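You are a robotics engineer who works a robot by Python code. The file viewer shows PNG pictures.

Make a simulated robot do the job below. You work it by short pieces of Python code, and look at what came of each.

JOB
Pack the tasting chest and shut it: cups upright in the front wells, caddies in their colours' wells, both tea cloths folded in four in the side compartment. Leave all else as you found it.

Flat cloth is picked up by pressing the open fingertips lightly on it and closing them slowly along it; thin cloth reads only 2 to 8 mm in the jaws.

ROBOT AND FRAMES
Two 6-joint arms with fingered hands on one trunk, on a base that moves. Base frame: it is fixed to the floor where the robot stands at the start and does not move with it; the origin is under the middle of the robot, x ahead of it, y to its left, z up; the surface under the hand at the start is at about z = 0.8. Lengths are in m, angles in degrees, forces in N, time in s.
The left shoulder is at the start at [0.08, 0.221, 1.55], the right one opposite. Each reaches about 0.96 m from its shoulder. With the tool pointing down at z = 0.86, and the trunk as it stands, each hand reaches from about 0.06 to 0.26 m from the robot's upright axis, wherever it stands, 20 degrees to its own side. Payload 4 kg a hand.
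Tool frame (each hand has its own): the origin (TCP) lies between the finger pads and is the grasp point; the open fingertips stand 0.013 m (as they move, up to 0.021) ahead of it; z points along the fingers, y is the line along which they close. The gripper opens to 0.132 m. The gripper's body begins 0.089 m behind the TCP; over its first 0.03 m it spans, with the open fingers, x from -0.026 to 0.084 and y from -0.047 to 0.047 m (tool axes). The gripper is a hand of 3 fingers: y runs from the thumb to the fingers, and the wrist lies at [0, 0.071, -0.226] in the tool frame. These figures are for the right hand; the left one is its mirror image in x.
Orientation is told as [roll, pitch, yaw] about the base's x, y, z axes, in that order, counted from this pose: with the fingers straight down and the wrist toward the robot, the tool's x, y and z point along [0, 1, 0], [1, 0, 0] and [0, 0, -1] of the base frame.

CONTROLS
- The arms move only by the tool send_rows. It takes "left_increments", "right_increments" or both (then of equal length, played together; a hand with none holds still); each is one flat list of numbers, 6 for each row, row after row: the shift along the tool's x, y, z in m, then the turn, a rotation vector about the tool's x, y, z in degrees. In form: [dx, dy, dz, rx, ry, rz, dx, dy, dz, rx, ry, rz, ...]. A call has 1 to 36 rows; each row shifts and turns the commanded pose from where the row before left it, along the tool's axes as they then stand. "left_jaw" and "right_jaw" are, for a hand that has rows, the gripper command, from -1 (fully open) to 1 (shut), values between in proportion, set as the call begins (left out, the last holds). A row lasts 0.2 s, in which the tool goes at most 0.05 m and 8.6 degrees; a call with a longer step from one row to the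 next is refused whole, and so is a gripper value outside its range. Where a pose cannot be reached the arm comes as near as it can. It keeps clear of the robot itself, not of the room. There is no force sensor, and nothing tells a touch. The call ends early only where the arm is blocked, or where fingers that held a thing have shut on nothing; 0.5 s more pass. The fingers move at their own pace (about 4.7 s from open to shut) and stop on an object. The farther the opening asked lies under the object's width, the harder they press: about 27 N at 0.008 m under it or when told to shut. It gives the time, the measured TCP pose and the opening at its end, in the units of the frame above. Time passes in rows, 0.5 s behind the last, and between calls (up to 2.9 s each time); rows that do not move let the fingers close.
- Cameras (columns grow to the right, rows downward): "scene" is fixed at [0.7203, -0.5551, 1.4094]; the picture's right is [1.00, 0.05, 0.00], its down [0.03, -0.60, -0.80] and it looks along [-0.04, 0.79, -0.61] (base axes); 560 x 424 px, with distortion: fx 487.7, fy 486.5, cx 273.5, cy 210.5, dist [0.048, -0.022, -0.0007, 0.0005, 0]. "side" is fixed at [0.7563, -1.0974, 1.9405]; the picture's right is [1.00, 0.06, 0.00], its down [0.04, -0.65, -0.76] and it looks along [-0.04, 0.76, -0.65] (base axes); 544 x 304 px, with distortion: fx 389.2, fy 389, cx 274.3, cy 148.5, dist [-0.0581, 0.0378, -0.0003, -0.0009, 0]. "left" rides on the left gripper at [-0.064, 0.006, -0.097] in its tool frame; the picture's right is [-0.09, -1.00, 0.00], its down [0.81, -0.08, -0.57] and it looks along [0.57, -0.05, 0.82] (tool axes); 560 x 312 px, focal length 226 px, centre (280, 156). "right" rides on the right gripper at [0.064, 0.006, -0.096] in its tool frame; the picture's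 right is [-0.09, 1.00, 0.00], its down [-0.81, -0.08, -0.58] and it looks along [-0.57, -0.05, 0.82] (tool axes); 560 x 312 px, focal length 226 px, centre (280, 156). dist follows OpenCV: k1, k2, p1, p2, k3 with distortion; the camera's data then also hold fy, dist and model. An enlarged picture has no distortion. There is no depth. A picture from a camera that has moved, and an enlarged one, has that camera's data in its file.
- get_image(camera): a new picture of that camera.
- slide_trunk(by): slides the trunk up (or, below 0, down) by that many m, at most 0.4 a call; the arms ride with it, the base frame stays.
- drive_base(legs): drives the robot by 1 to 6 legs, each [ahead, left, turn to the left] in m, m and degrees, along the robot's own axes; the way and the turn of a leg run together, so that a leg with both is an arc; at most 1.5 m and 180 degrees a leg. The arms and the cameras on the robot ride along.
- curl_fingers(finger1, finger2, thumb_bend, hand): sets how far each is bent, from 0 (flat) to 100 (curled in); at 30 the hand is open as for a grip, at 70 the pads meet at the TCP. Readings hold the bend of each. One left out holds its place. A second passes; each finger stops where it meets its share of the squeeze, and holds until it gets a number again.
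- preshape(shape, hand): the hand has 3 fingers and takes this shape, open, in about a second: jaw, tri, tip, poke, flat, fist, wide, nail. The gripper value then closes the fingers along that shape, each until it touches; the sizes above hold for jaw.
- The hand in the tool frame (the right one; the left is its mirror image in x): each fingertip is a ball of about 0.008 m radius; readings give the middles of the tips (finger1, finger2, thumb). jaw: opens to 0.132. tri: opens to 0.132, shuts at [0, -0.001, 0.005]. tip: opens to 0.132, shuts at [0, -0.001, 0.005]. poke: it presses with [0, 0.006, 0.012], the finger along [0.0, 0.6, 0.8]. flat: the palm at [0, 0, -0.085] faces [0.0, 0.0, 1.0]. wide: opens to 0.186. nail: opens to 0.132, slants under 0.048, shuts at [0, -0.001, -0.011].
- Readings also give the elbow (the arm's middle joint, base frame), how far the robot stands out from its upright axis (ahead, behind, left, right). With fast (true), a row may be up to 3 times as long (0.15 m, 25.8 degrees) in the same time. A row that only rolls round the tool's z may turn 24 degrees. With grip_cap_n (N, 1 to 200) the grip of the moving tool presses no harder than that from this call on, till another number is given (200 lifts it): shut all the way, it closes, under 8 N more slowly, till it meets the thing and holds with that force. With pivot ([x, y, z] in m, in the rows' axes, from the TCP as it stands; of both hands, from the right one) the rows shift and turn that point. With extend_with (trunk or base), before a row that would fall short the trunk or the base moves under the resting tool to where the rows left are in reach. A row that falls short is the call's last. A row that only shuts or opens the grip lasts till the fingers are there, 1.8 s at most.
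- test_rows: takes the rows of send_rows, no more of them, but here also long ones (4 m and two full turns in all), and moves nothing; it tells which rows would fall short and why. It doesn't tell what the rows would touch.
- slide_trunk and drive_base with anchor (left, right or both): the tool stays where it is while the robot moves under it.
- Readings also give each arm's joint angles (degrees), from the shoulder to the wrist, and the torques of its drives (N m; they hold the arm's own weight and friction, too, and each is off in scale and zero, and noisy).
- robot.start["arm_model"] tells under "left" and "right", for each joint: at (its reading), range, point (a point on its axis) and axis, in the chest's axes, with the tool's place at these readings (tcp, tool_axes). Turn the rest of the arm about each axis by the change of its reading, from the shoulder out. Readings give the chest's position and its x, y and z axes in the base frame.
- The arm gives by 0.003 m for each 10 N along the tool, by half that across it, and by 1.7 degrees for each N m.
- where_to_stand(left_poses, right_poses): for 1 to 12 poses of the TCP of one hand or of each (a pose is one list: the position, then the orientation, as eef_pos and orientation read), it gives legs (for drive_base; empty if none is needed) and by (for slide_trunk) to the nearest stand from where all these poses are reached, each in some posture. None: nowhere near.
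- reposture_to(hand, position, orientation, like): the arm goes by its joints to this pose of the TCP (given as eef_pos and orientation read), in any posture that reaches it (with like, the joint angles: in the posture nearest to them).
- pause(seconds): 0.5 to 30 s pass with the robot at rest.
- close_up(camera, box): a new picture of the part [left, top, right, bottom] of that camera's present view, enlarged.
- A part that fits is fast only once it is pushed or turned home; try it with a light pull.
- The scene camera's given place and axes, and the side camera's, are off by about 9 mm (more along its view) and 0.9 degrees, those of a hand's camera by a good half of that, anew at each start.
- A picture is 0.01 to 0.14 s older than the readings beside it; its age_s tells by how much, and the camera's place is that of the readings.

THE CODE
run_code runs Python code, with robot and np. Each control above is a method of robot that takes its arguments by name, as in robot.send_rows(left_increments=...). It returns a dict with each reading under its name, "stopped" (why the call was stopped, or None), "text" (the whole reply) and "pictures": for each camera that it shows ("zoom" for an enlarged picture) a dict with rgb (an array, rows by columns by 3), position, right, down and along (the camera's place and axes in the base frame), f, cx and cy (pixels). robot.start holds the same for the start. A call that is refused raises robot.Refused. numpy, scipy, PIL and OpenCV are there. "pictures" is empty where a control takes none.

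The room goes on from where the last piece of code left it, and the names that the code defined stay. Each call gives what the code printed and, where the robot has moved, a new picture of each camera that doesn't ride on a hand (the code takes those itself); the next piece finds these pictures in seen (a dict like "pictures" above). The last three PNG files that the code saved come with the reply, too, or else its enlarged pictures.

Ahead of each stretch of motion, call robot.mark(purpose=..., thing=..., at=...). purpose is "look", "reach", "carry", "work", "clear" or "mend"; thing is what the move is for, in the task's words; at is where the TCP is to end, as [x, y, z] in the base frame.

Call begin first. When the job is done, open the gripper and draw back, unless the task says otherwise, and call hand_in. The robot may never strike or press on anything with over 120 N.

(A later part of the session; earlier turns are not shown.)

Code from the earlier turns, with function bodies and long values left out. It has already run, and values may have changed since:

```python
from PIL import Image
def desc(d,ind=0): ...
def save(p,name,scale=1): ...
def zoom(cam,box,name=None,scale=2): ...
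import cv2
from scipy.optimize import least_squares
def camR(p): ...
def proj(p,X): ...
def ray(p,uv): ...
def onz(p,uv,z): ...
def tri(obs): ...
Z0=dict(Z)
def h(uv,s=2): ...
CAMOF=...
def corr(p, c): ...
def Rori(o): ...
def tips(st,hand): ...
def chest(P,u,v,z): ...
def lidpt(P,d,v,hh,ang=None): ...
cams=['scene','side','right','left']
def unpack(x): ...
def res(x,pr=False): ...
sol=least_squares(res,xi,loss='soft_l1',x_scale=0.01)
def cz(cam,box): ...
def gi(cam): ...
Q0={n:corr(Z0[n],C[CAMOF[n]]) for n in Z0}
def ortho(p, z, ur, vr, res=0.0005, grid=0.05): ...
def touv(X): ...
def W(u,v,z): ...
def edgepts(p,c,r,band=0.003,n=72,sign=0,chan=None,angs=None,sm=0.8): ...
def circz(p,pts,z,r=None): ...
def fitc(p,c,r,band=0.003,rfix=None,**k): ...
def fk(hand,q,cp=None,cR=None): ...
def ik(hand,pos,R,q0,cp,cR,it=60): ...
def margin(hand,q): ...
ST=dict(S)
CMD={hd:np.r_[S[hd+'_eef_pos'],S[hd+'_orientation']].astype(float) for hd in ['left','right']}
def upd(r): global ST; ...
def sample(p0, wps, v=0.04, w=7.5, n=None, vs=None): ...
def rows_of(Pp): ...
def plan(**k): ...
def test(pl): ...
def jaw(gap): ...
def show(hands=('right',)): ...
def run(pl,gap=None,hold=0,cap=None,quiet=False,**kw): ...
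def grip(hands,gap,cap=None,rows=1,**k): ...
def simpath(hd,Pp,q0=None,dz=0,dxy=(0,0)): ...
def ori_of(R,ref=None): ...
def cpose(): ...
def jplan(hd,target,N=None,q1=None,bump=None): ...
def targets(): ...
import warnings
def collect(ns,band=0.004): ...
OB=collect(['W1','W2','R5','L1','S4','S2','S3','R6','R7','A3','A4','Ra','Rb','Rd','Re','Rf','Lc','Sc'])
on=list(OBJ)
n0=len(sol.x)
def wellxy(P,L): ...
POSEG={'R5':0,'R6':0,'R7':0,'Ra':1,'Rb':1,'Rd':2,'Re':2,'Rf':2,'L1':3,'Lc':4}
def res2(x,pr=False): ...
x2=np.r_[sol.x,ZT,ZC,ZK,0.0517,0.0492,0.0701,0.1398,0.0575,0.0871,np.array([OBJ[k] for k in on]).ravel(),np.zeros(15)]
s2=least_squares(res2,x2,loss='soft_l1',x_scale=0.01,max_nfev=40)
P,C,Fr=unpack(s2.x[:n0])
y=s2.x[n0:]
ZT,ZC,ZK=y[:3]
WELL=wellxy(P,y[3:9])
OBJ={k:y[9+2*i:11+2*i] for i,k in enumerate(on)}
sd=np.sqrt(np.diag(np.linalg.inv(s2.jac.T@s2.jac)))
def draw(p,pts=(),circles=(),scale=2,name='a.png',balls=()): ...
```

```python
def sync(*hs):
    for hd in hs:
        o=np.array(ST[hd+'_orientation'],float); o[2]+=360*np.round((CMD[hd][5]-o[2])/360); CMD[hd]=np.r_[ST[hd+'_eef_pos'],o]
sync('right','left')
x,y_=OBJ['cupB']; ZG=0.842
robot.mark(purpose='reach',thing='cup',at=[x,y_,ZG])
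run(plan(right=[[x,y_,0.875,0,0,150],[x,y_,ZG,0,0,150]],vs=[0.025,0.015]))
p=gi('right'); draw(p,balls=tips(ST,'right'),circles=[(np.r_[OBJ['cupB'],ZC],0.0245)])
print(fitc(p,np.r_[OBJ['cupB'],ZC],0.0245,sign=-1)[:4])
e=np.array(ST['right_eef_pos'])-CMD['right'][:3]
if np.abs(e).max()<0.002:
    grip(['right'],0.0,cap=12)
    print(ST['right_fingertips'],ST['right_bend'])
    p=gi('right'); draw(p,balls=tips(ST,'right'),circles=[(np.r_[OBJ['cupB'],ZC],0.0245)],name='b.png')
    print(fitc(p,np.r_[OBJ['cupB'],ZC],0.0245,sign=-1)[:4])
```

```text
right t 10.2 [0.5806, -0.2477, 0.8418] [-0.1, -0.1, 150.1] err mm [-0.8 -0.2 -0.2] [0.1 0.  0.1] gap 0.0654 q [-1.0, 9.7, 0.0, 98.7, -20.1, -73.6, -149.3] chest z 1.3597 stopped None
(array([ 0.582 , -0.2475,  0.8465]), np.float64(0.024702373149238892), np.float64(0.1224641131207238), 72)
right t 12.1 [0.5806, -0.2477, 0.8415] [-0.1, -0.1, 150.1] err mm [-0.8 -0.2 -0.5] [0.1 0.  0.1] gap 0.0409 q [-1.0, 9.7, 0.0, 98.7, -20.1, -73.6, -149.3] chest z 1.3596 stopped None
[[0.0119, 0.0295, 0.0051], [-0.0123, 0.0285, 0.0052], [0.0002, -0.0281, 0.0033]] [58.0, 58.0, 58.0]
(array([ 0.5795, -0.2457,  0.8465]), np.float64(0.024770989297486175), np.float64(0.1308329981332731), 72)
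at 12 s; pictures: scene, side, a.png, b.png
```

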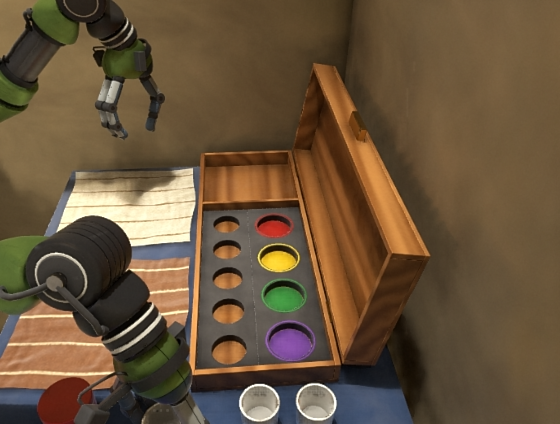

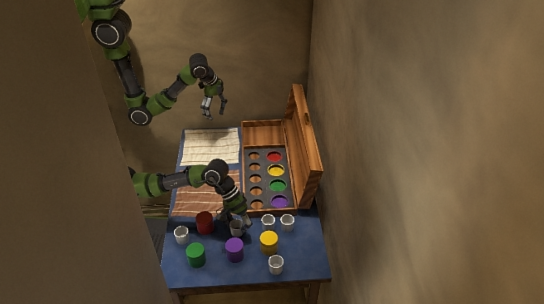

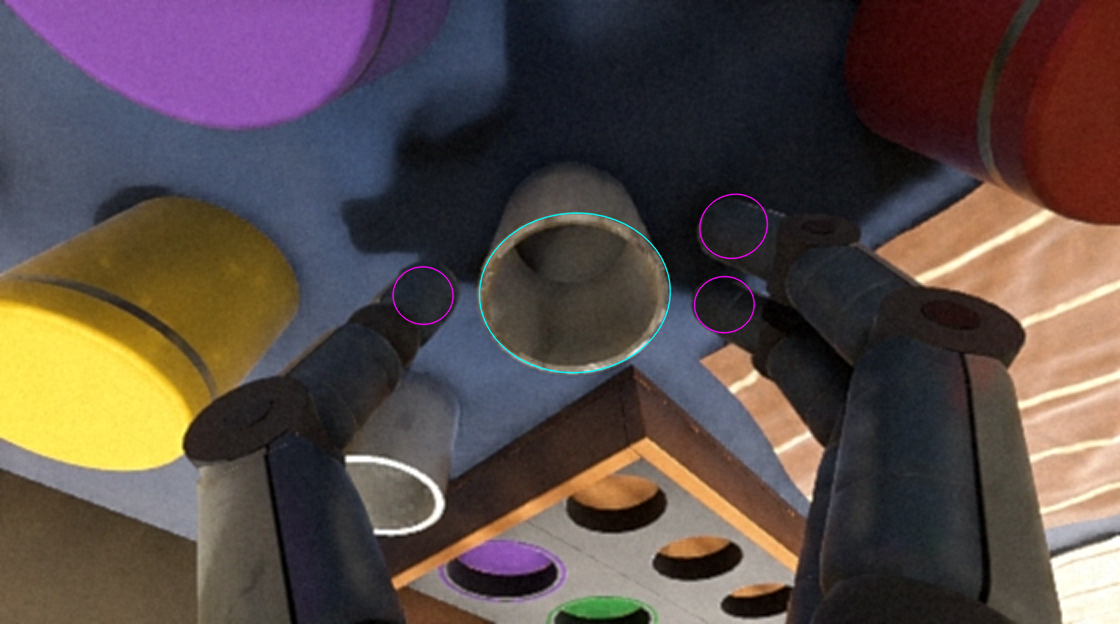

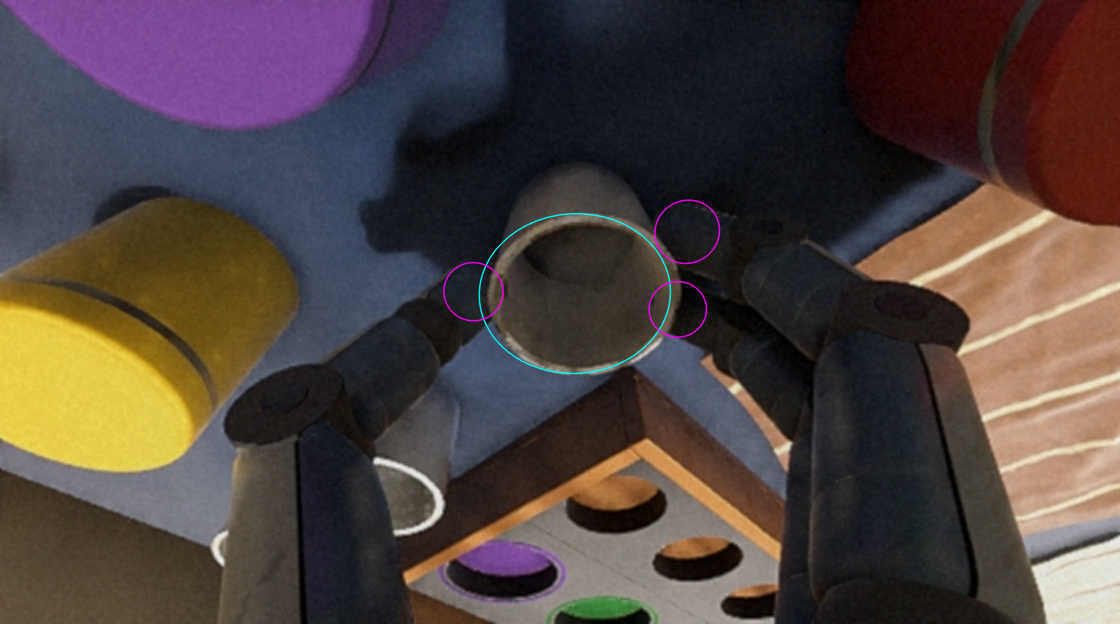

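```python
def held_off(c): return Rori(ST['right_orientation']).T@(np.array(c)-np.array(ST['right_eef_pos']))
c=fitc(cz('right',[225,70,355,200]),np.r_[0.5795,-0.2457,ZC],0.0245,sign=-1); print(c[:4]); off=held_off(c[0]); print(off)
sync('right')
def tcp_for(xy,off,yaw): return np.array(xy)-(Rori([0,0,yaw])@np.r_[off[:2],0])[:2]
yw=175; t=tcp_for(WELL['w4'],off,yw); s0=CMD['right']
pl=plan(right=[[s0[0],s0[1],0.885,0,0,150],[s0[0]+0.003,s0[1]+0.05,0.912,0,0,153],[t[0]-0.002,t[1]-0.05,0.905,0,0,yw-2],[t[0],t[1],0.885,0,0,yw],[t[0],t[1],0.869,0,0,yw]],vs=[0.025,0.035,0.047,0.03,0.015])
print(np.round(pl['right'],3)); tt=test(pl); print(tt)
if tt.startswith('every'):
    robot.mark(purpose='carry',thing='cup',at=[t[0],t[1],0.848])
    run(pl)
    p=cz('right',[200,50,380,200]); Xc=np.array(ST['right_eef_pos'])+Rori(ST['right_orientation'])@off
    c=fitc(p,Xc,0.0245,sign=-1); print(c[:4],WELL['w4'])
    draw(p,circles=[(np.r_[WELL['w4'],ZT],0.0246),(c[0],0.0245)])
    p=cz('scene',[185,170,275,250]); draw(p,circles=[(np.r_[WELL['w4'],ZT],0.0246),(c[0],0.0245),(c[0]-[0,0,0.0455],0.021)],name='b.png')
```

```text
(array([ 0.5795, -0.2456,  0.8465]), np.float64(0.02472683678028763), np.float64(0.12610586507928562), 72)
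[-0.0013  0.002  -0.005 ]
[[  0.581  -0.248   0.842  -0.1    -0.1   150.1  ]
 [  0.581  -0.248   0.858  -0.052  -0.052 150.03 ]
 [  0.581  -0.248   0.879  -0.004  -0.004 150.   ]
 [  0.581  -0.237   0.898   0.      0.    150.606]
 [  0.583  -0.203   0.912   0.      0.    152.655]
 [  0.585  -0.169   0.912   0.      0.    154.884]
 [  0.588  -0.128   0.912   0.      0.    157.723]
 [  0.591  -0.083   0.911   0.      0.    160.938]
 [  0.594  -0.036   0.91    0.      0.    164.271]
 [  0.596   0.009   0.909   0.      0.    167.463]
 [  0.599   0.052   0.908   0.      0.    170.255]
 [  0.601   0.089   0.906   0.      0.    172.388]
 [  0.602   0.12    0.902   0.      0.    173.815]
 [  0.603   0.147   0.89    0.      0.    174.86 ]
 [  0.603   0.151   0.878   0.      0.    175.   ]
 [  0.603   0.151   0.869   0.      0.    175.   ]]
every row is in reach
right fingertips at the last pose, as now bent (base frame): [[0.576, 0.142, 0.862], [0.579, 0.165, 0.862], [0.633, 0.148, 0.864]]
right t 16.1 [0.6051, 0.1516, 0.8667] [0.5, 0.1, 175.0] err mm [ 1.7  0.5 -2.3] [-0.5 -0.1 -0. ] gap 0.0409 q [-40.0, 35.1, 0.0, 64.4, -29.1, -71.3, -132.7] chest z 1.3597 stopped None
(array([0.6036, 0.153 , 0.8717]), np.float64(0.024701234848697157), np.float64(0.138276964406759), 72) [0.6015 0.1526]
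at 16 s; pictures: scene, side, a.png, b.png
```

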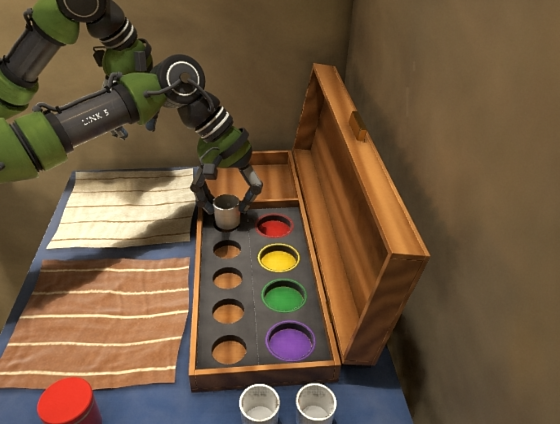

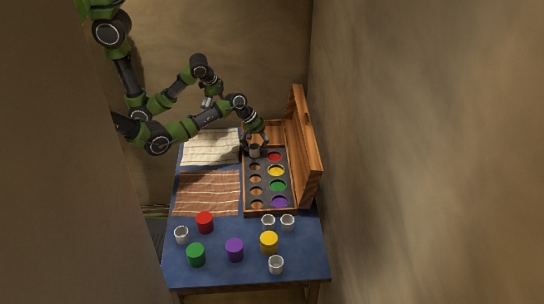

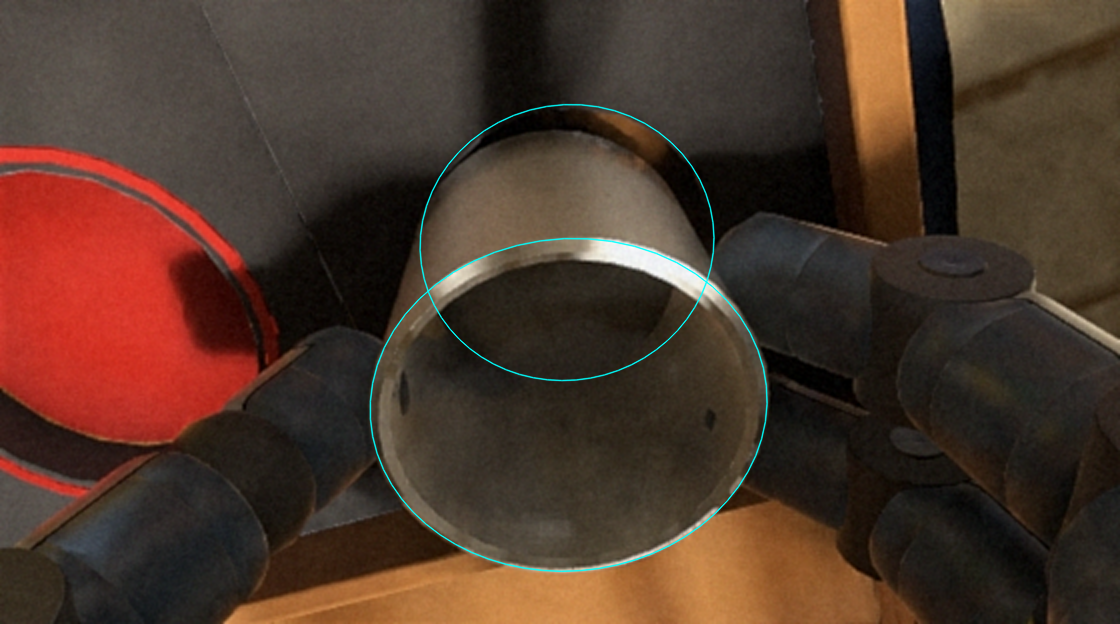

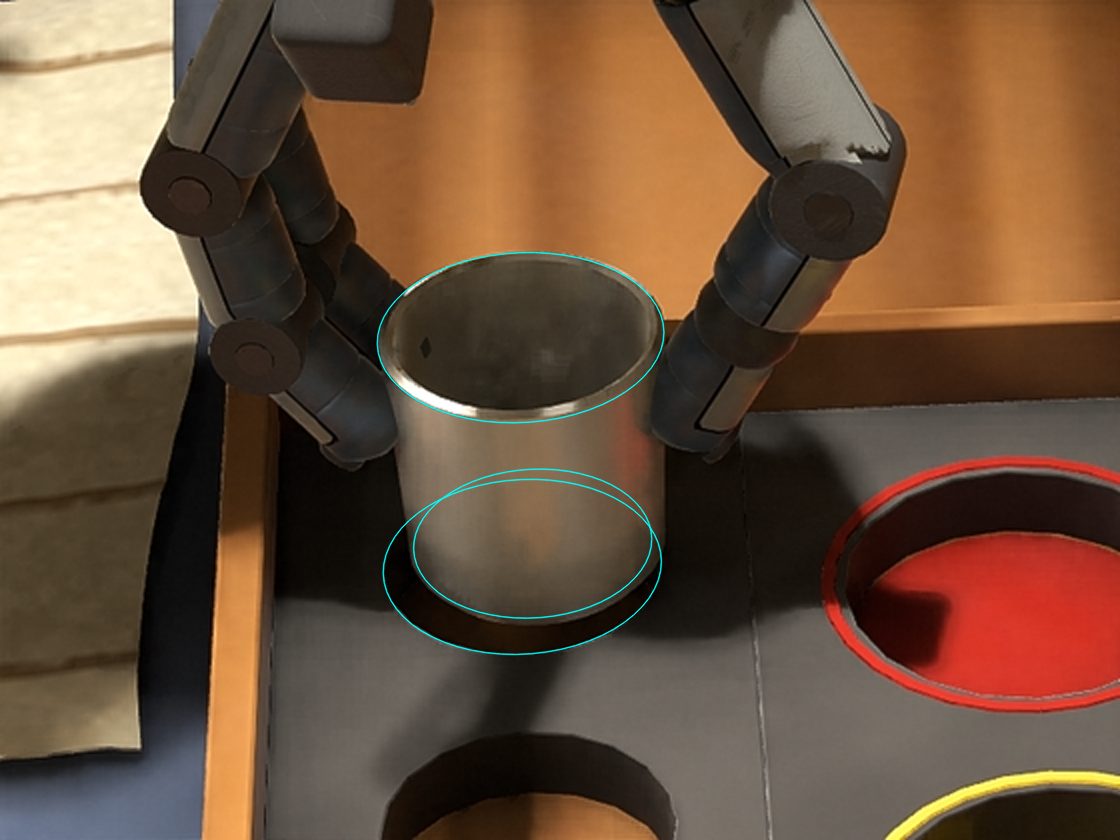

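```python
sync('right'); s0=CMD['right'].copy()
t=s0[:2]+np.array([-0.0026,-0.0004])
run(plan(right=[[t[0],t[1],0.862,0,0,175],[t[0],t[1],0.8478,0,0,175]],vs=[0.005,0.008]))
p=cz('scene',[185,170,275,250]); draw(p,circles=[(np.r_[WELL['w4'],ZT],0.0246),(np.r_[WELL['w4'],ZC+0.006],0.0245)],name='a.png')
print(ST['right_joint torques'])
if abs(ST['right_eef_pos'][2]-0.8478)<0.0015:
    robot.mark(purpose='clear',thing='cup',at=[t[0],t[1],0.89])
    grip(['right'],0.056)
    p=cz('scene',[185,170,275,250]); draw(p,circles=[(np.r_[WELL['w4'],ZT],0.0246),(np.r_[WELL['w4'],ZC+0.006],0.0245)],name='b.png')
```

```text
right t 17.9 [0.6034, 0.1508, 0.8486] [0.0, -0.1, 175.0] err mm [ 0.9 -0.4  0.8] [ 0.   0.1 -0. ] gap 0.0409 q [-39.9, 34.5, 0.0, 62.4, -29.1, -68.9, -131.3] chest z 1.3597 stopped None
[2.8, 16.55, -0.63, 4.83, -0.17, 0.36, -0.05]
right t 19.0 [0.6031, 0.1505, 0.847] [0.1, -0.1, 175.0] err mm [ 0.6 -0.7 -0.8] [-0.1  0.1  0. ] gap 0.0558 q [-39.9, 34.4, 0.0, 62.3, -29.2, -68.7, -131.2] chest z 1.3596 stopped None
at 19 s; pictures: scene, side, a.png, b.png
```

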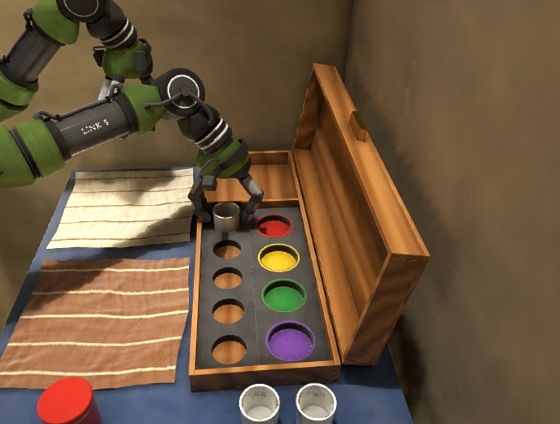

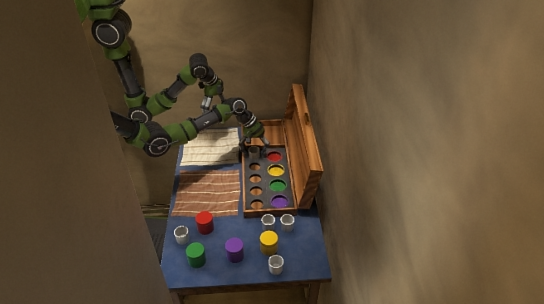

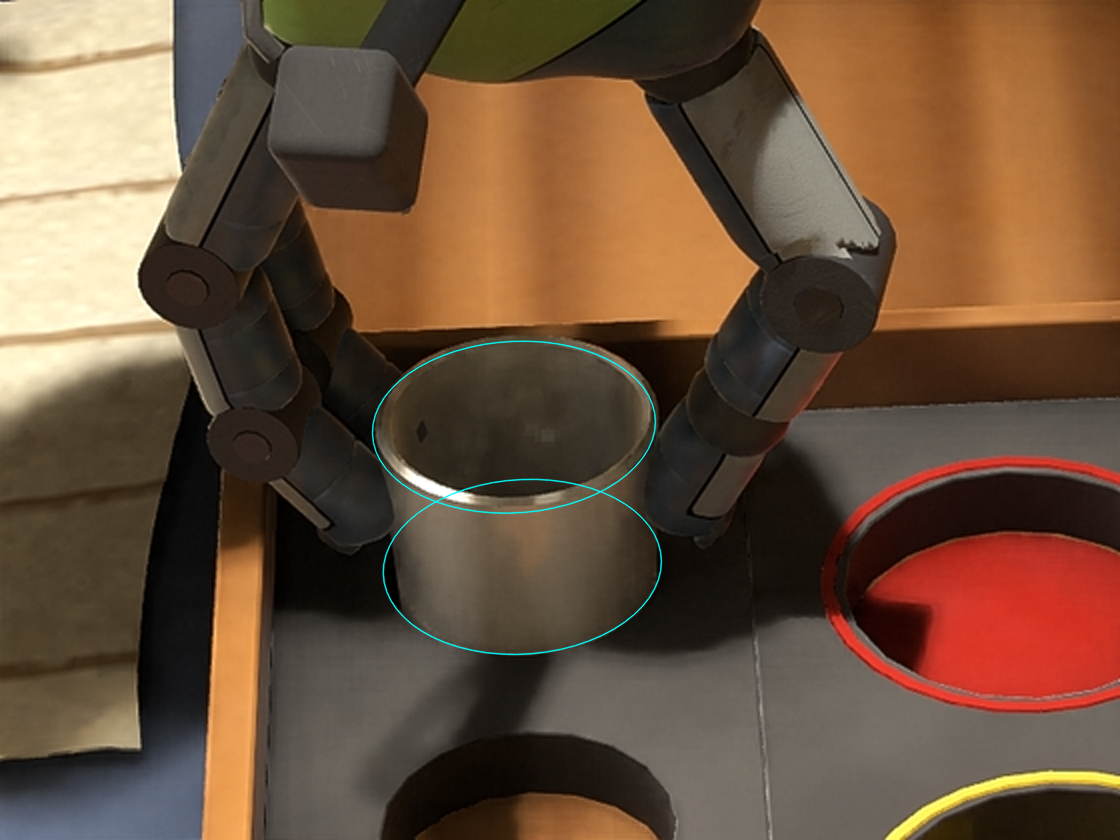

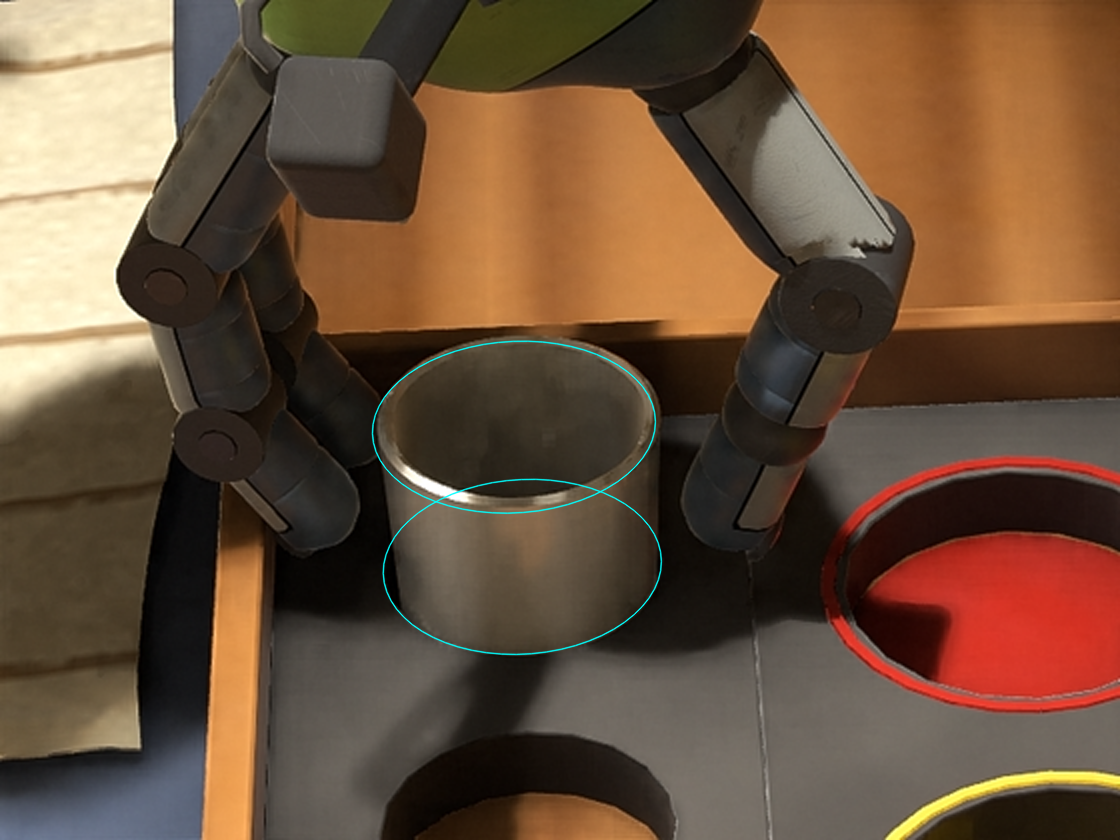

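```python
SH=np.array([0.08,-0.221])
def sag(p):
    d=np.array(p[:2])-SH; r=np.linalg.norm(d); return np.array([0.014*r,0,-0.018*r])
def comp(wps):
    s0=sag(CMD['right']); return [np.r_[np.array(w[:3])-(sag(w)-s0),w[3:]] for w in wps]
def gorun(wps,vs,gap=None,cap=None,check=True):
    pl=plan(right=comp(wps),vs=vs)
    sm=simpath('right',pl['right'])
    assert sm[:,-1].max()<1 and sm[:,-2].min()>1.0,np.round(sm,1)
    run(pl,gap=gap,cap=cap,quiet=True); CMD['right']=np.array(wps[-1],float); show()
    assert not ST['stopped']
def reach(name,yaw,zg,gap,zc=0.893,stop=0.0):
    sync('right'); s=CMD['right'].copy(); t=np.array(OBJ[name])-(Rori([0,0,yaw])@[-0.0008,0.0012,0])[:2]
    d=t-s[:2]; L=np.linalg.norm(d); d/=L; k=min(0.05,L/3); dy=yaw-s[5]
    robot.mark(purpose='reach',thing='cup' if 'cup' in name else name+' caddy',at=[t[0],t[1],zg])
    wps=[[s[0],s[1],s[2]+0.032,0,0,s[5]],[*(s[:2]+d*k),zc+0.012,0,0,s[5]+dy*0.12],[*(t-d*k),zc+0.008,0,0,yaw-dy*0.1],[*t,zg+0.036,0,0,yaw],[*t,zg+stop,0,0,yaw]]
    gorun(wps,[0.025,0.035,0.047,0.03,0.016],gap=gap)
    return t
t=reach('cupC',150,0.842,0.060,stop=0.022)
p=gi('right'); draw(p,balls=tips(ST,'right')-[0,0,0.022],circles=[(np.r_[OBJ['cupC'],ZC],0.0245)])
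print(fitc(p,np.r_[OBJ['cupC'],ZC],0.0245,sign=-1)[:4],OBJ['cupC']); print(touv(tips(ST,'right')),touv(OBJ['cupD']))
```

```text
right t 23.1 [0.6896, -0.2192, 0.8623] [-0.3, -0.2, 150.0] err mm [-0.7 -0.5 -1.7] [ 0.4  0.  -0. ] gap 0.0598 q [-3.7, 27.3, 0.0, 76.7, -22.0, -70.4, -145.0] chest z 1.3597 stopped None
(array([ 0.69  , -0.2175,  0.8465]), np.float64(0.024598987661451525), np.float64(0.17600094222516155), 72) [ 0.6896 -0.2175]
[[ 0.0509 -0.0385]
 [ 0.0658 -0.0185]
 [ 0.1181 -0.0759]] [ 0.1569 -0.0541]
at 23 s; pictures: scene, side, a.png
```

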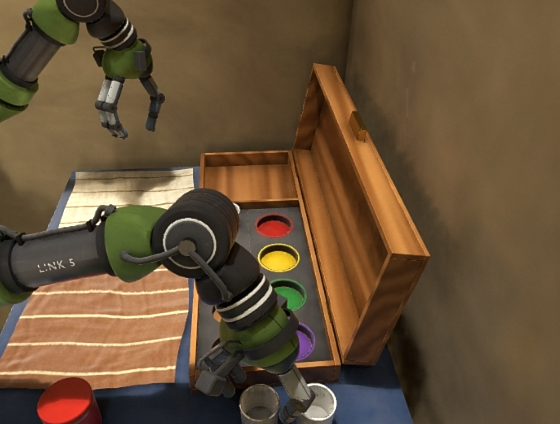

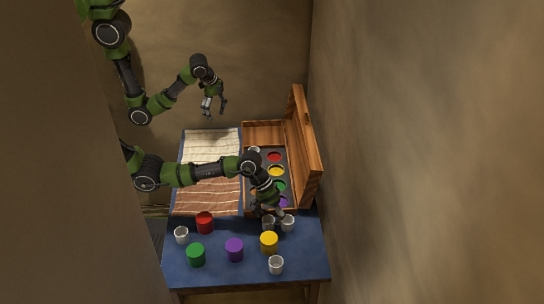

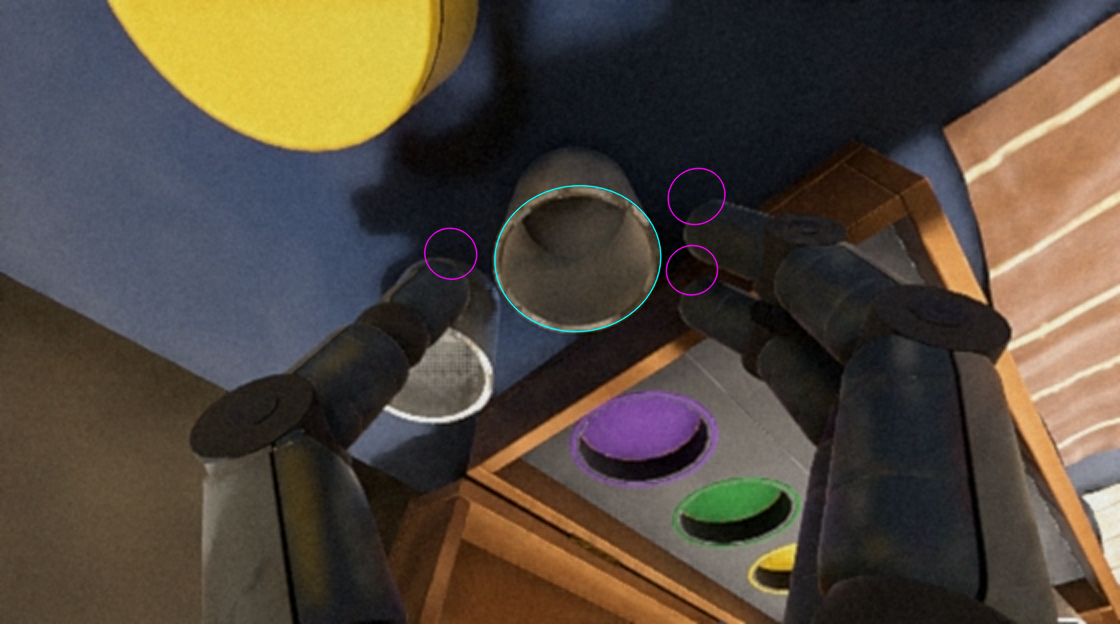

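```python
def grab(name,t,yaw,zg,cap=12):
    if abs(CMD['right'][2]-zg)>0.003:
        sync('right'); gorun([[*t,zg,0,0,yaw]],[0.012])
    grip(['right'],0.0,cap=cap)
    iscup='cup' in name; z=ZC if iscup else ZK; r=0.0246 if iscup else 0.03
    X0=np.array(ST['right_eef_pos'])+Rori(ST['right_orientation'])@[-0.001,0.002,0]; X0[2]=z
    p=cz('right',[200,60,380,230]); c=fitc(p,X0,r,sign=-1 if iscup else 0); off=held_off(c[0]); print('held',off,c[1:4])
    draw(p,circles=[(c[0],r)],name='a.png')
    assert c[2]<0.4 and abs(c[1]-r)<0.001 and np.linalg.norm(off[:2])<0.005
    return off
def carry(name,well,off,yw,lift=0.068):
    sync('right'); s=CMD['right'].copy(); t=tcp_for(WELL[well],off,yw); d=t-s[:2]; L=np.linalg.norm(d); d/=L; k=min(0.05,L/3); dy=yw-s[5]
    z0=s[2]; robot.mark(purpose='carry',thing='cup' if 'cup' in name else name+' caddy',at=[t[0],t[1],z0+0.007])
    gorun([[s[0],s[1],z0+lift-0.018,0,0,s[5]],[*(s[:2]+d*k*0.8),z0+lift+0.004,0,0,s[5]+dy*0.12],[*(t-d*k*0.8),z0+lift,0,0,yw-dy*0.1],[*t,z0+lift-0.02,0,0,yw],[*t,z0+0.028,0,0,yw]],[0.025,0.03,0.047,0.028,0.015])
    return z0
def insert(name,well,off,yw,z0,gap,dz=0.0068):
    iscup='cup' in name; r=0.0246 if iscup else 0.03
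    p=cz('right',[200,50,380,230]); Xc=np.array(ST['right_eef_pos'])+Rori(ST['right_orientation'])@off
    c=fitc(p,Xc,r,sign=-1 if iscup else 0); off2=held_off(c[0]); print('in hand',off2,c[1:4],'off the well',(c[0][:2]-WELL[well])*1000)
    draw(p,circles=[(np.r_[WELL[well],ZT],0.0246 if iscup else 0.0357),(c[0],r)],name='b.png')
    assert np.linalg.norm(off2-off)<0.0015
    t=tcp_for(WELL[well],off2,yw); sync('right'); 
    run(plan(right=[[*t,z0+0.022,0,0,yw],[*t,z0+dz,0,0,yw]],vs=[0.006,0.008]))
    assert abs(ST['right_eef_pos'][2]-(z0+dz))<0.003
    robot.mark(purpose='clear',thing='cup' if iscup else name+' caddy',at=[t[0],t[1],z0+0.04])
    grip(['right'],gap)
    X=np.r_[WELL[well],(ZC if iscup else ZK)+0.007]; p=cz('right',[200,50,380,230]); c=fitc(p,X,r,sign=-1 if iscup else 0); print('seated off',(c[0]-X)*1000,c[1:4])
    draw(p,circles=[(X,r)],name='c.png')
off=grab('cupC',t,150,0.842); z0=carry('cupC','w3',off,170); insert('cupC','w3',off,170,z0,0.055)
```

```text
right t 24.2 [0.6906, -0.2187, 0.842] [0.2, 0.0, 150.0] err mm [0.3 0.  0. ] [-0.2  0.1  0. ] gap 0.0598 q [-4.0, 27.2, 0.0, 73.5, -23.0, -67.4, -143.5] chest z 1.3597 stopped None
right t 25.7 [0.6904, -0.2188, 0.8419] [0.1, 0.0, 150.0] err mm [ 0.1 -0.1 -0.1] [-0.1  0.  -0. ] gap 0.0418 q [-4.0, 27.1, 0.0, 73.5, -23.0, -67.4, -143.5] chest z 1.3596 stopped None
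held [-0.0013  0.0017 -0.0046] (np.float64(0.024597796192568504), np.float64(0.07401138199246947), 72)
right t 29.8 [0.6134, 0.0817, 0.8703] [-0.2, 0.1, 169.9] err mm [0.9 0.  0.4] [ 0.2 -0.1 -0.1] gap 0.0418 q [-34.2, 29.2, 0.0, 74.8, -27.7, -74.6, -135.3] chest z 1.3596 stopped None
in hand [-0.0016  0.0013 -0.0046] (np.float64(0.024875766846533504), np.float64(0.14074988120535425), 72) off the well [1.2678 0.2043]
right t 31.2 [0.6119, 0.0815, 0.8496] [0.4, 0.1, 169.9] err mm [-0.2  0.   0.9] [-0.4 -0.  -0.1] gap 0.0415 q [-34.4, 28.9, 0.0, 71.8, -28.6, -72.1, -133.7] chest z 1.3597 stopped None
right t 32.4 [0.6119, 0.0816, 0.849] [0.3, 0.1, 169.9] err mm [-0.2  0.1  0.3] [-0.3 -0.  -0.1] gap 0.0546 q [-34.4, 28.9, 0.0, 71.8, -28.6, -72.1, -133.6] chest z 1.3597 stopped None
seated off [0.0604 0.1738 0.    ] (np.float64(0.024845071980809996), np.float64(0.07595457742822984), 72)
at 32 s; pictures: scene, side, a.png, b.png, c.png
```

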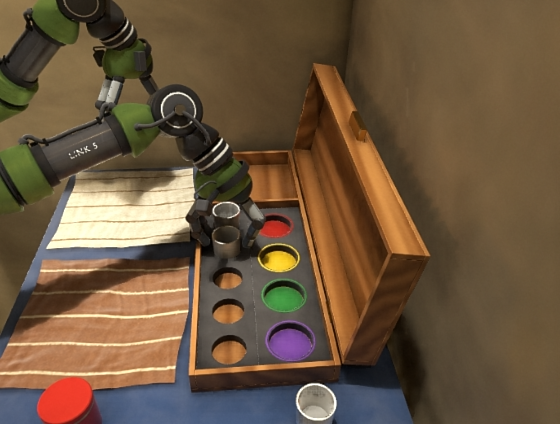

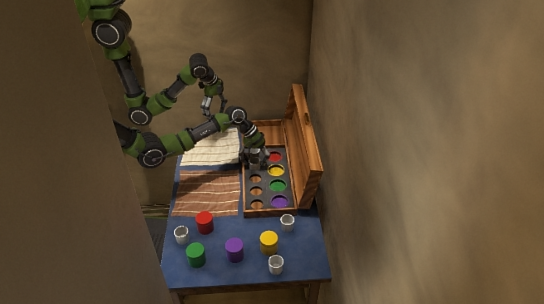

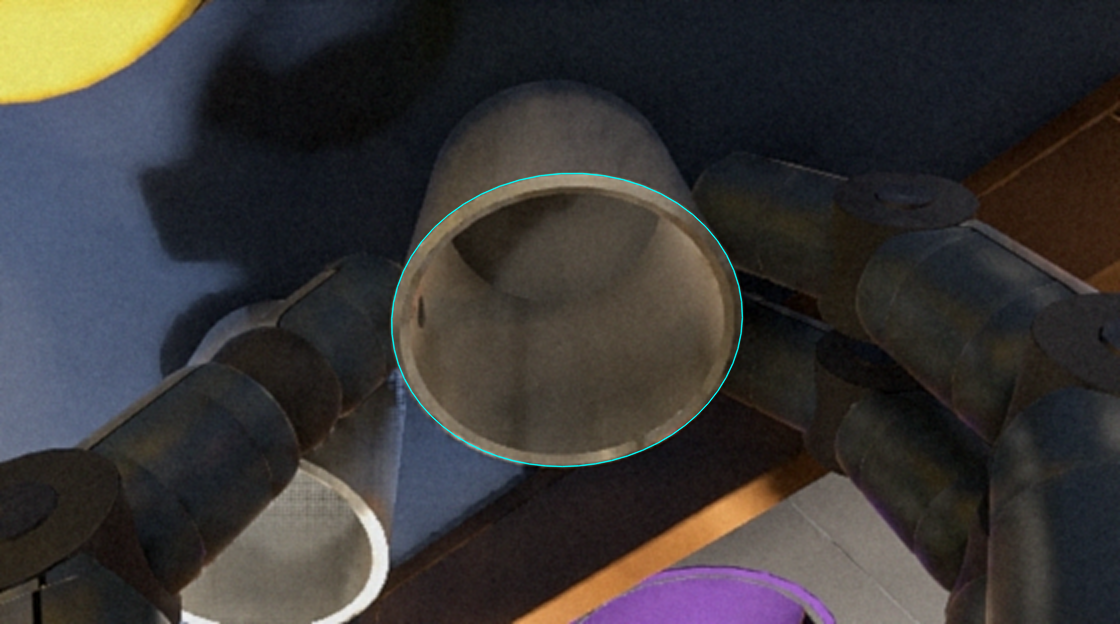

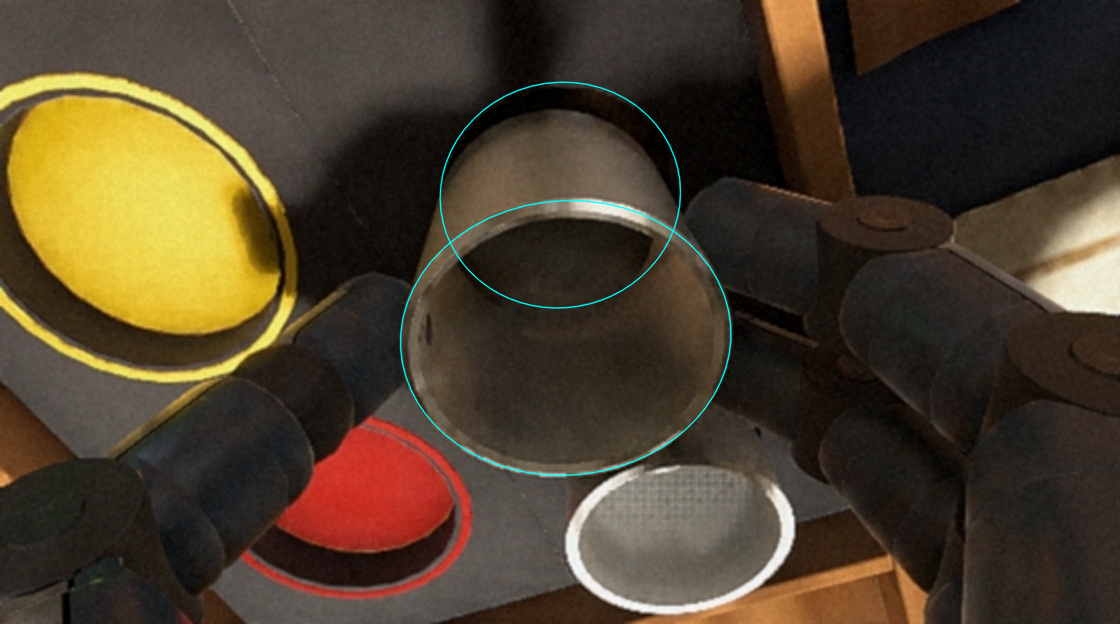

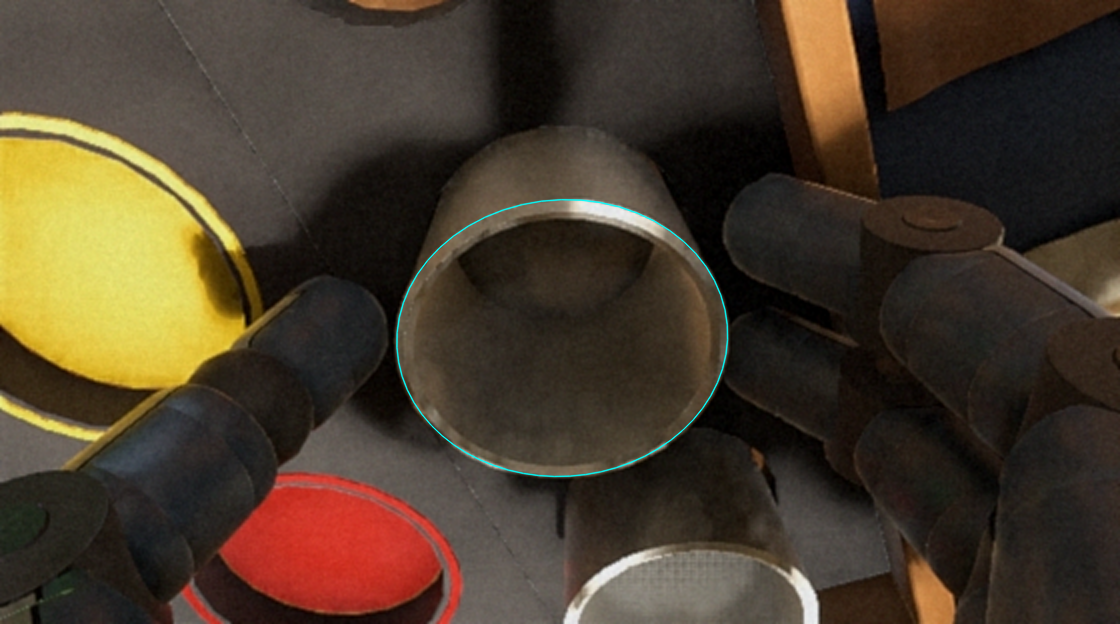

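```python
t=reach('cupD',150,0.842,0.061); off=grab('cupD',t,150,0.842); z0=carry('cupD','w2',off,168); insert('cupD','w2',off,168,z0,0.055,dz=0.0072)
```

```text
right t 35.9 [0.7583, -0.2142, 0.8419] [-0.4, -0.1, 150.3] err mm [-0.7 -0.5 -0.1] [ 0.4 -0.1  0.3] gap 0.0605 q [-3.7, 40.4, 0.0, 51.0, -24.1, -58.6, -139.8] chest z 1.3597 stopped None
right t 37.6 [0.7583, -0.2142, 0.8418] [-0.4, -0.1, 150.3] err mm [-0.7 -0.5 -0.2] [ 0.4 -0.1  0.3] gap 0.0418 q [-3.7, 40.4, 0.0, 51.1, -24.1, -58.6, -139.8] chest z 1.3596 stopped None
held [-0.0023  0.0009 -0.0047] (np.float64(0.024560154764763416), np.float64(0.13318527131738445), 72)
right t 40.6 [0.623, 0.0127, 0.868] [0.2, -0.2, 167.6] err mm [ 1.9  1.1 -1.8] [-0.2  0.2 -0.4] gap 0.0412 q [-27.7, 25.3, 0.0, 80.8, -25.4, -75.0, -140.1] chest z 1.3597 stopped None
in hand [-0.0021  0.0002 -0.0047] (np.float64(0.02448929070158079), np.float64(0.09218749055498084), 72) off the well [2.5998 0.8016]
right t 41.8 [0.6201, 0.0114, 0.8497] [0.1, 0.2, 168.1] err mm [-0.3 -0.5  0.7] [-0.1 -0.2  0.1] gap 0.0412 q [-27.8, 24.0, 0.0, 79.5, -25.7, -72.2, -139.3] chest z 1.3597 stopped None
right t 43.1 [0.6205, 0.0113, 0.8491] [0.1, 0.3, 168.1] err mm [ 0.1 -0.6  0.1] [-0.2 -0.3  0.1] gap 0.0539 q [-27.8, 24.0, 0.0, 79.5, -25.8, -72.1, -139.3] chest z 1.3596 stopped None
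seated off [-0.0611 -0.0385  0.    ] (np.float64(0.0248764248607759), np.float64(0.06555024138854733), 72)
at 43 s; pictures: scene, side, a.png, b.png, c.png
```

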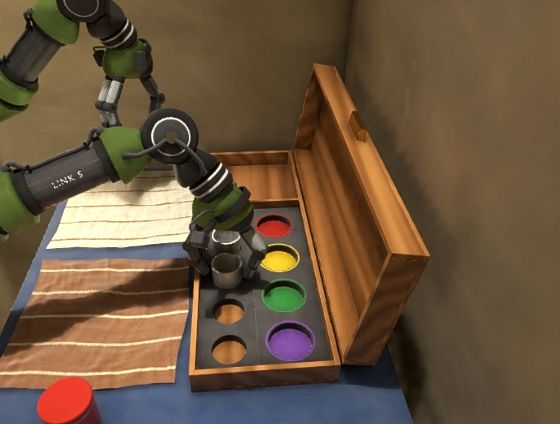

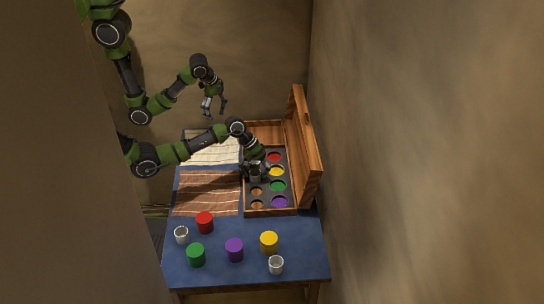

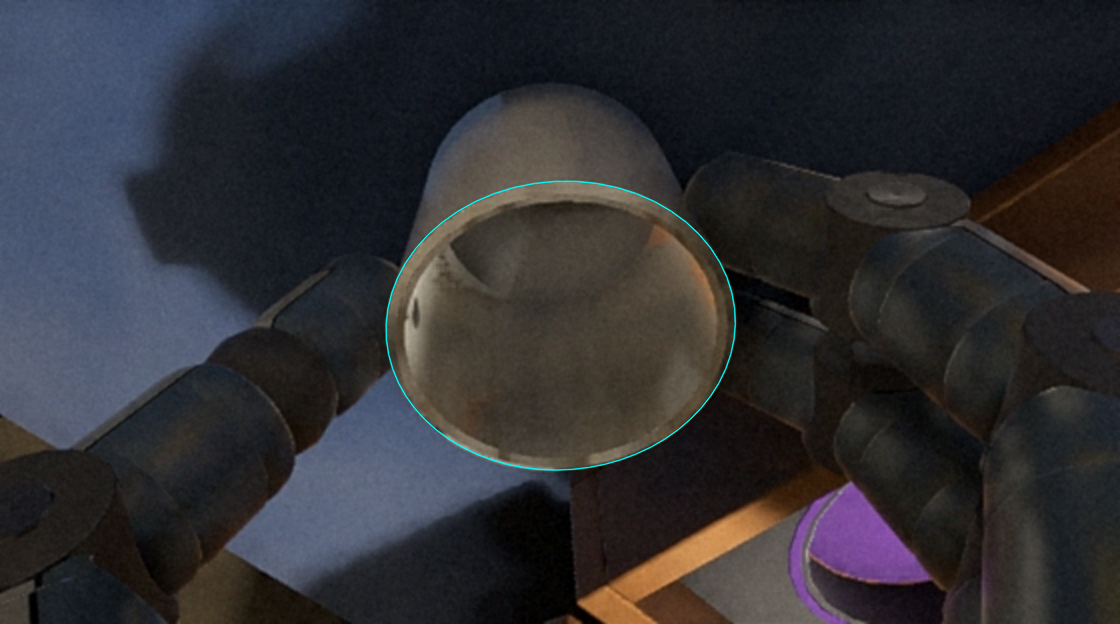

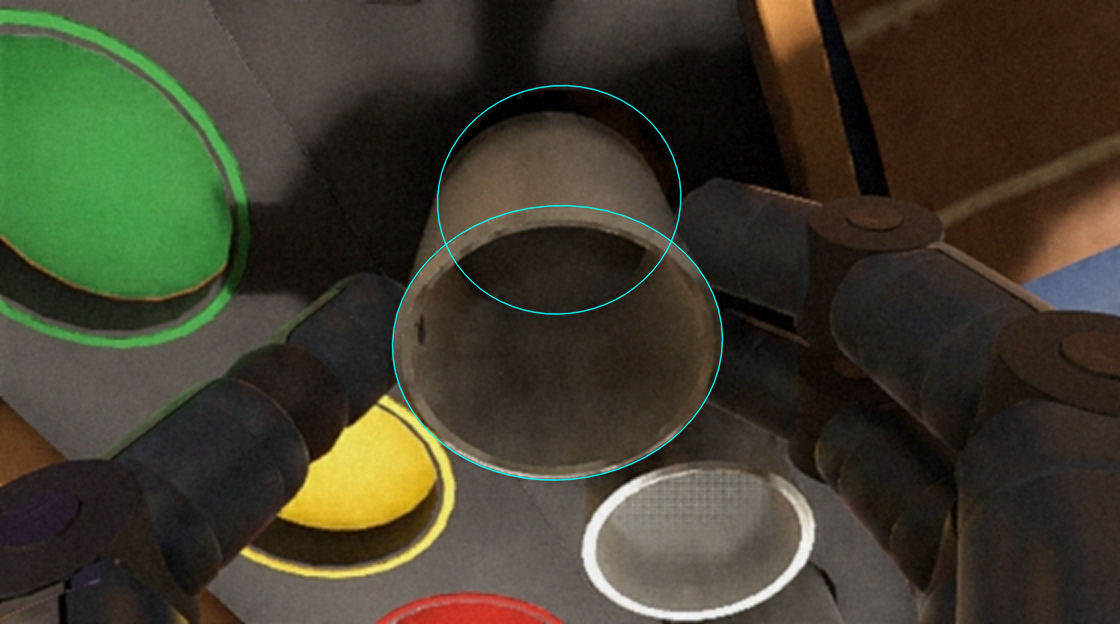

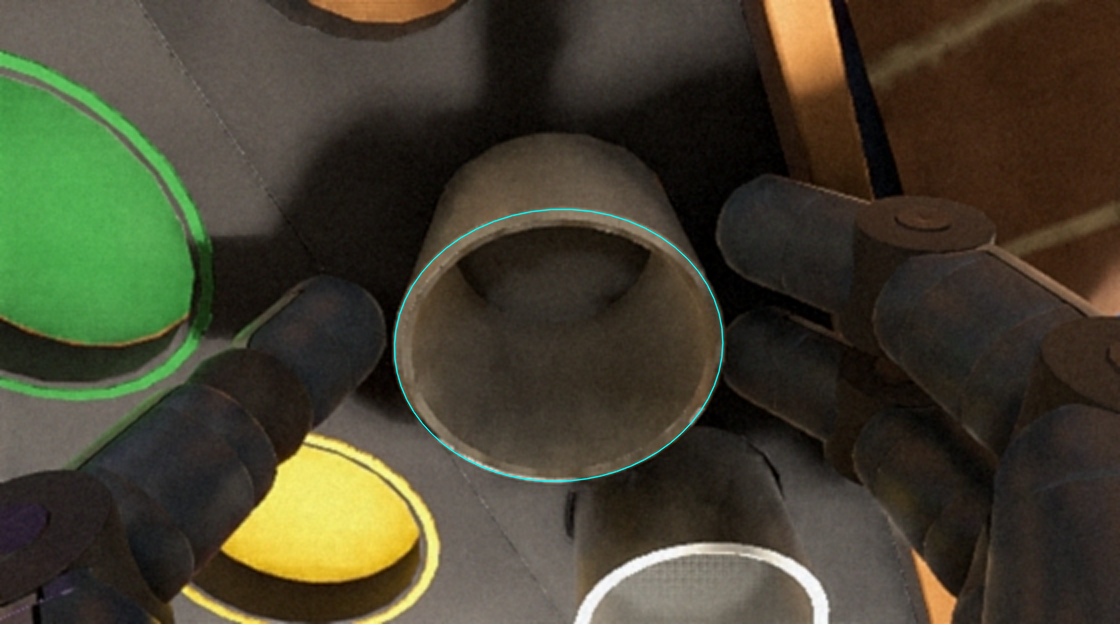

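```python
def reach(name,yaw,zg,gap,zc=0.893,stop=0.0,hv=0.036,up=0.032):
    sync('right'); s=CMD['right'].copy(); t=np.array(OBJ[name])-(Rori([0,0,yaw])@[-0.0008,0.0012,0])[:2]
    d=t-s[:2]; L=np.linalg.norm(d); d/=L; k=min(0.05,L/3); dy=yaw-s[5]
    robot.mark(purpose='reach',thing='cup' if 'cup' in name else name+' caddy',at=[t[0],t[1],zg])
    wps=[[s[0],s[1],s[2]+up,0,0,s[5]],[*(s[:2]+d*k),zc+0.012,0,0,s[5]+dy*0.12],[*(t-d*k),zc+0.008,0,0,yaw-dy*0.1],[*t,zg+hv,0,0,yaw],[*t,zg+stop,0,0,yaw]]
    gorun(wps,[0.025,0.035,0.047,0.03,0.016],gap=gap)
    return t
for ya in [150,153,156]: print(ya,simpath('right',[np.r_[OBJ['cupE'],z,0,0,ya] for z in (0.93,0.842)]).round(1))
t=reach('cupE',153,0.842,0.059,zc=0.9,hv=0.046)
p=gi('right'); draw(p,balls=tips(ST,'right'),circles=[(np.r_[OBJ['cupE'],ZC],0.0245)],name='d.png')
off=grab('cupE',t,153,0.842); z0=carry('cupE','w1',off,165,lift=0.088); insert('cupE','w1',off,165,z0,0.055,dz=0.0072)
```

```text
150 [[  12.6   38.8    0.    68.   -11.9  -68.7 -162.1    9.9    0.1]
 [  12.6   37.7    0.    55.3  -13.5  -55.2 -158.7   13.3    0. ]]
153 [[  12.9   38.7    0.    68.4   -9.7  -68.2 -165.5    6.5    0.1]
 [  12.9   37.5    0.    55.7  -11.   -54.6 -162.7    9.3    0. ]]
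156 [[  13.3   38.5    0.    68.6   -7.4  -67.9 -169.     3.     0.1]
 [  13.3   37.3    0.    56.    -8.5  -54.2 -166.8    5.2    0. ]]
right t 47.5 [0.7274, -0.3889, 0.8422] [0.2, -0.2, 153.1] err mm [-0.5  0.   0.2] [-0.1  0.3  0.1] gap 0.0589 q [13.1, 36.6, 0.0, 57.8, -10.8, -55.8, -163.2] chest z 1.3597 stopped None
right t 49.1 [0.7273, -0.3883, 0.842] [0.2, -0.2, 153.1] err mm [-0.6  0.6  0. ] [-0.1  0.3  0.1] gap 0.0418 q [13.0, 36.6, 0.0, 57.8, -10.8, -55.8, -163.2] chest z 1.3596 stopped None
held [-0.0014  0.0016 -0.0045] (np.float64(0.024568983949251912), np.float64(0.12607249166005258), 72)
right t 53.5 [0.6328, -0.0561, 0.8692] [-0.4, 0.1, 165.1] err mm [ 1.4  0.9 -0.8] [ 0.4 -0.2  0.1] gap 0.0418 q [-20.6, 22.2, 0.0, 85.7, -22.6, -74.5, -144.8] chest z 1.3596 stopped None
in hand [-0.0012  0.0012 -0.0045] (np.float64(0.02482048701499884), np.float64(0.16529998215068614), 72) off the well [1.6432 0.5731]
right t 55.0 [0.6312, -0.0571, 0.8496] [0.1, 0.2, 165.1] err mm [ 0.1 -0.4  0.4] [-0.1 -0.2  0.1] gap 0.0418 q [-20.8, 21.6, 0.0, 83.3, -23.4, -71.9, -143.6] chest z 1.3597 stopped None
right t 56.2 [0.6311, -0.057, 0.8491] [0.1, 0.2, 165.1] err mm [-0.  -0.3 -0.1] [-0.1 -0.2  0.1] gap 0.0542 q [-20.8, 21.5, 0.0, 83.3, -23.4, -71.8, -143.6] chest z 1.3596 stopped None
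seated off [0.4781 0.0471 0.    ] (np.float64(0.024883101926340967), np.float64(0.06606179562263642), 72)
at 56 s; pictures: scene, side, a.png, b.png, c.png
```

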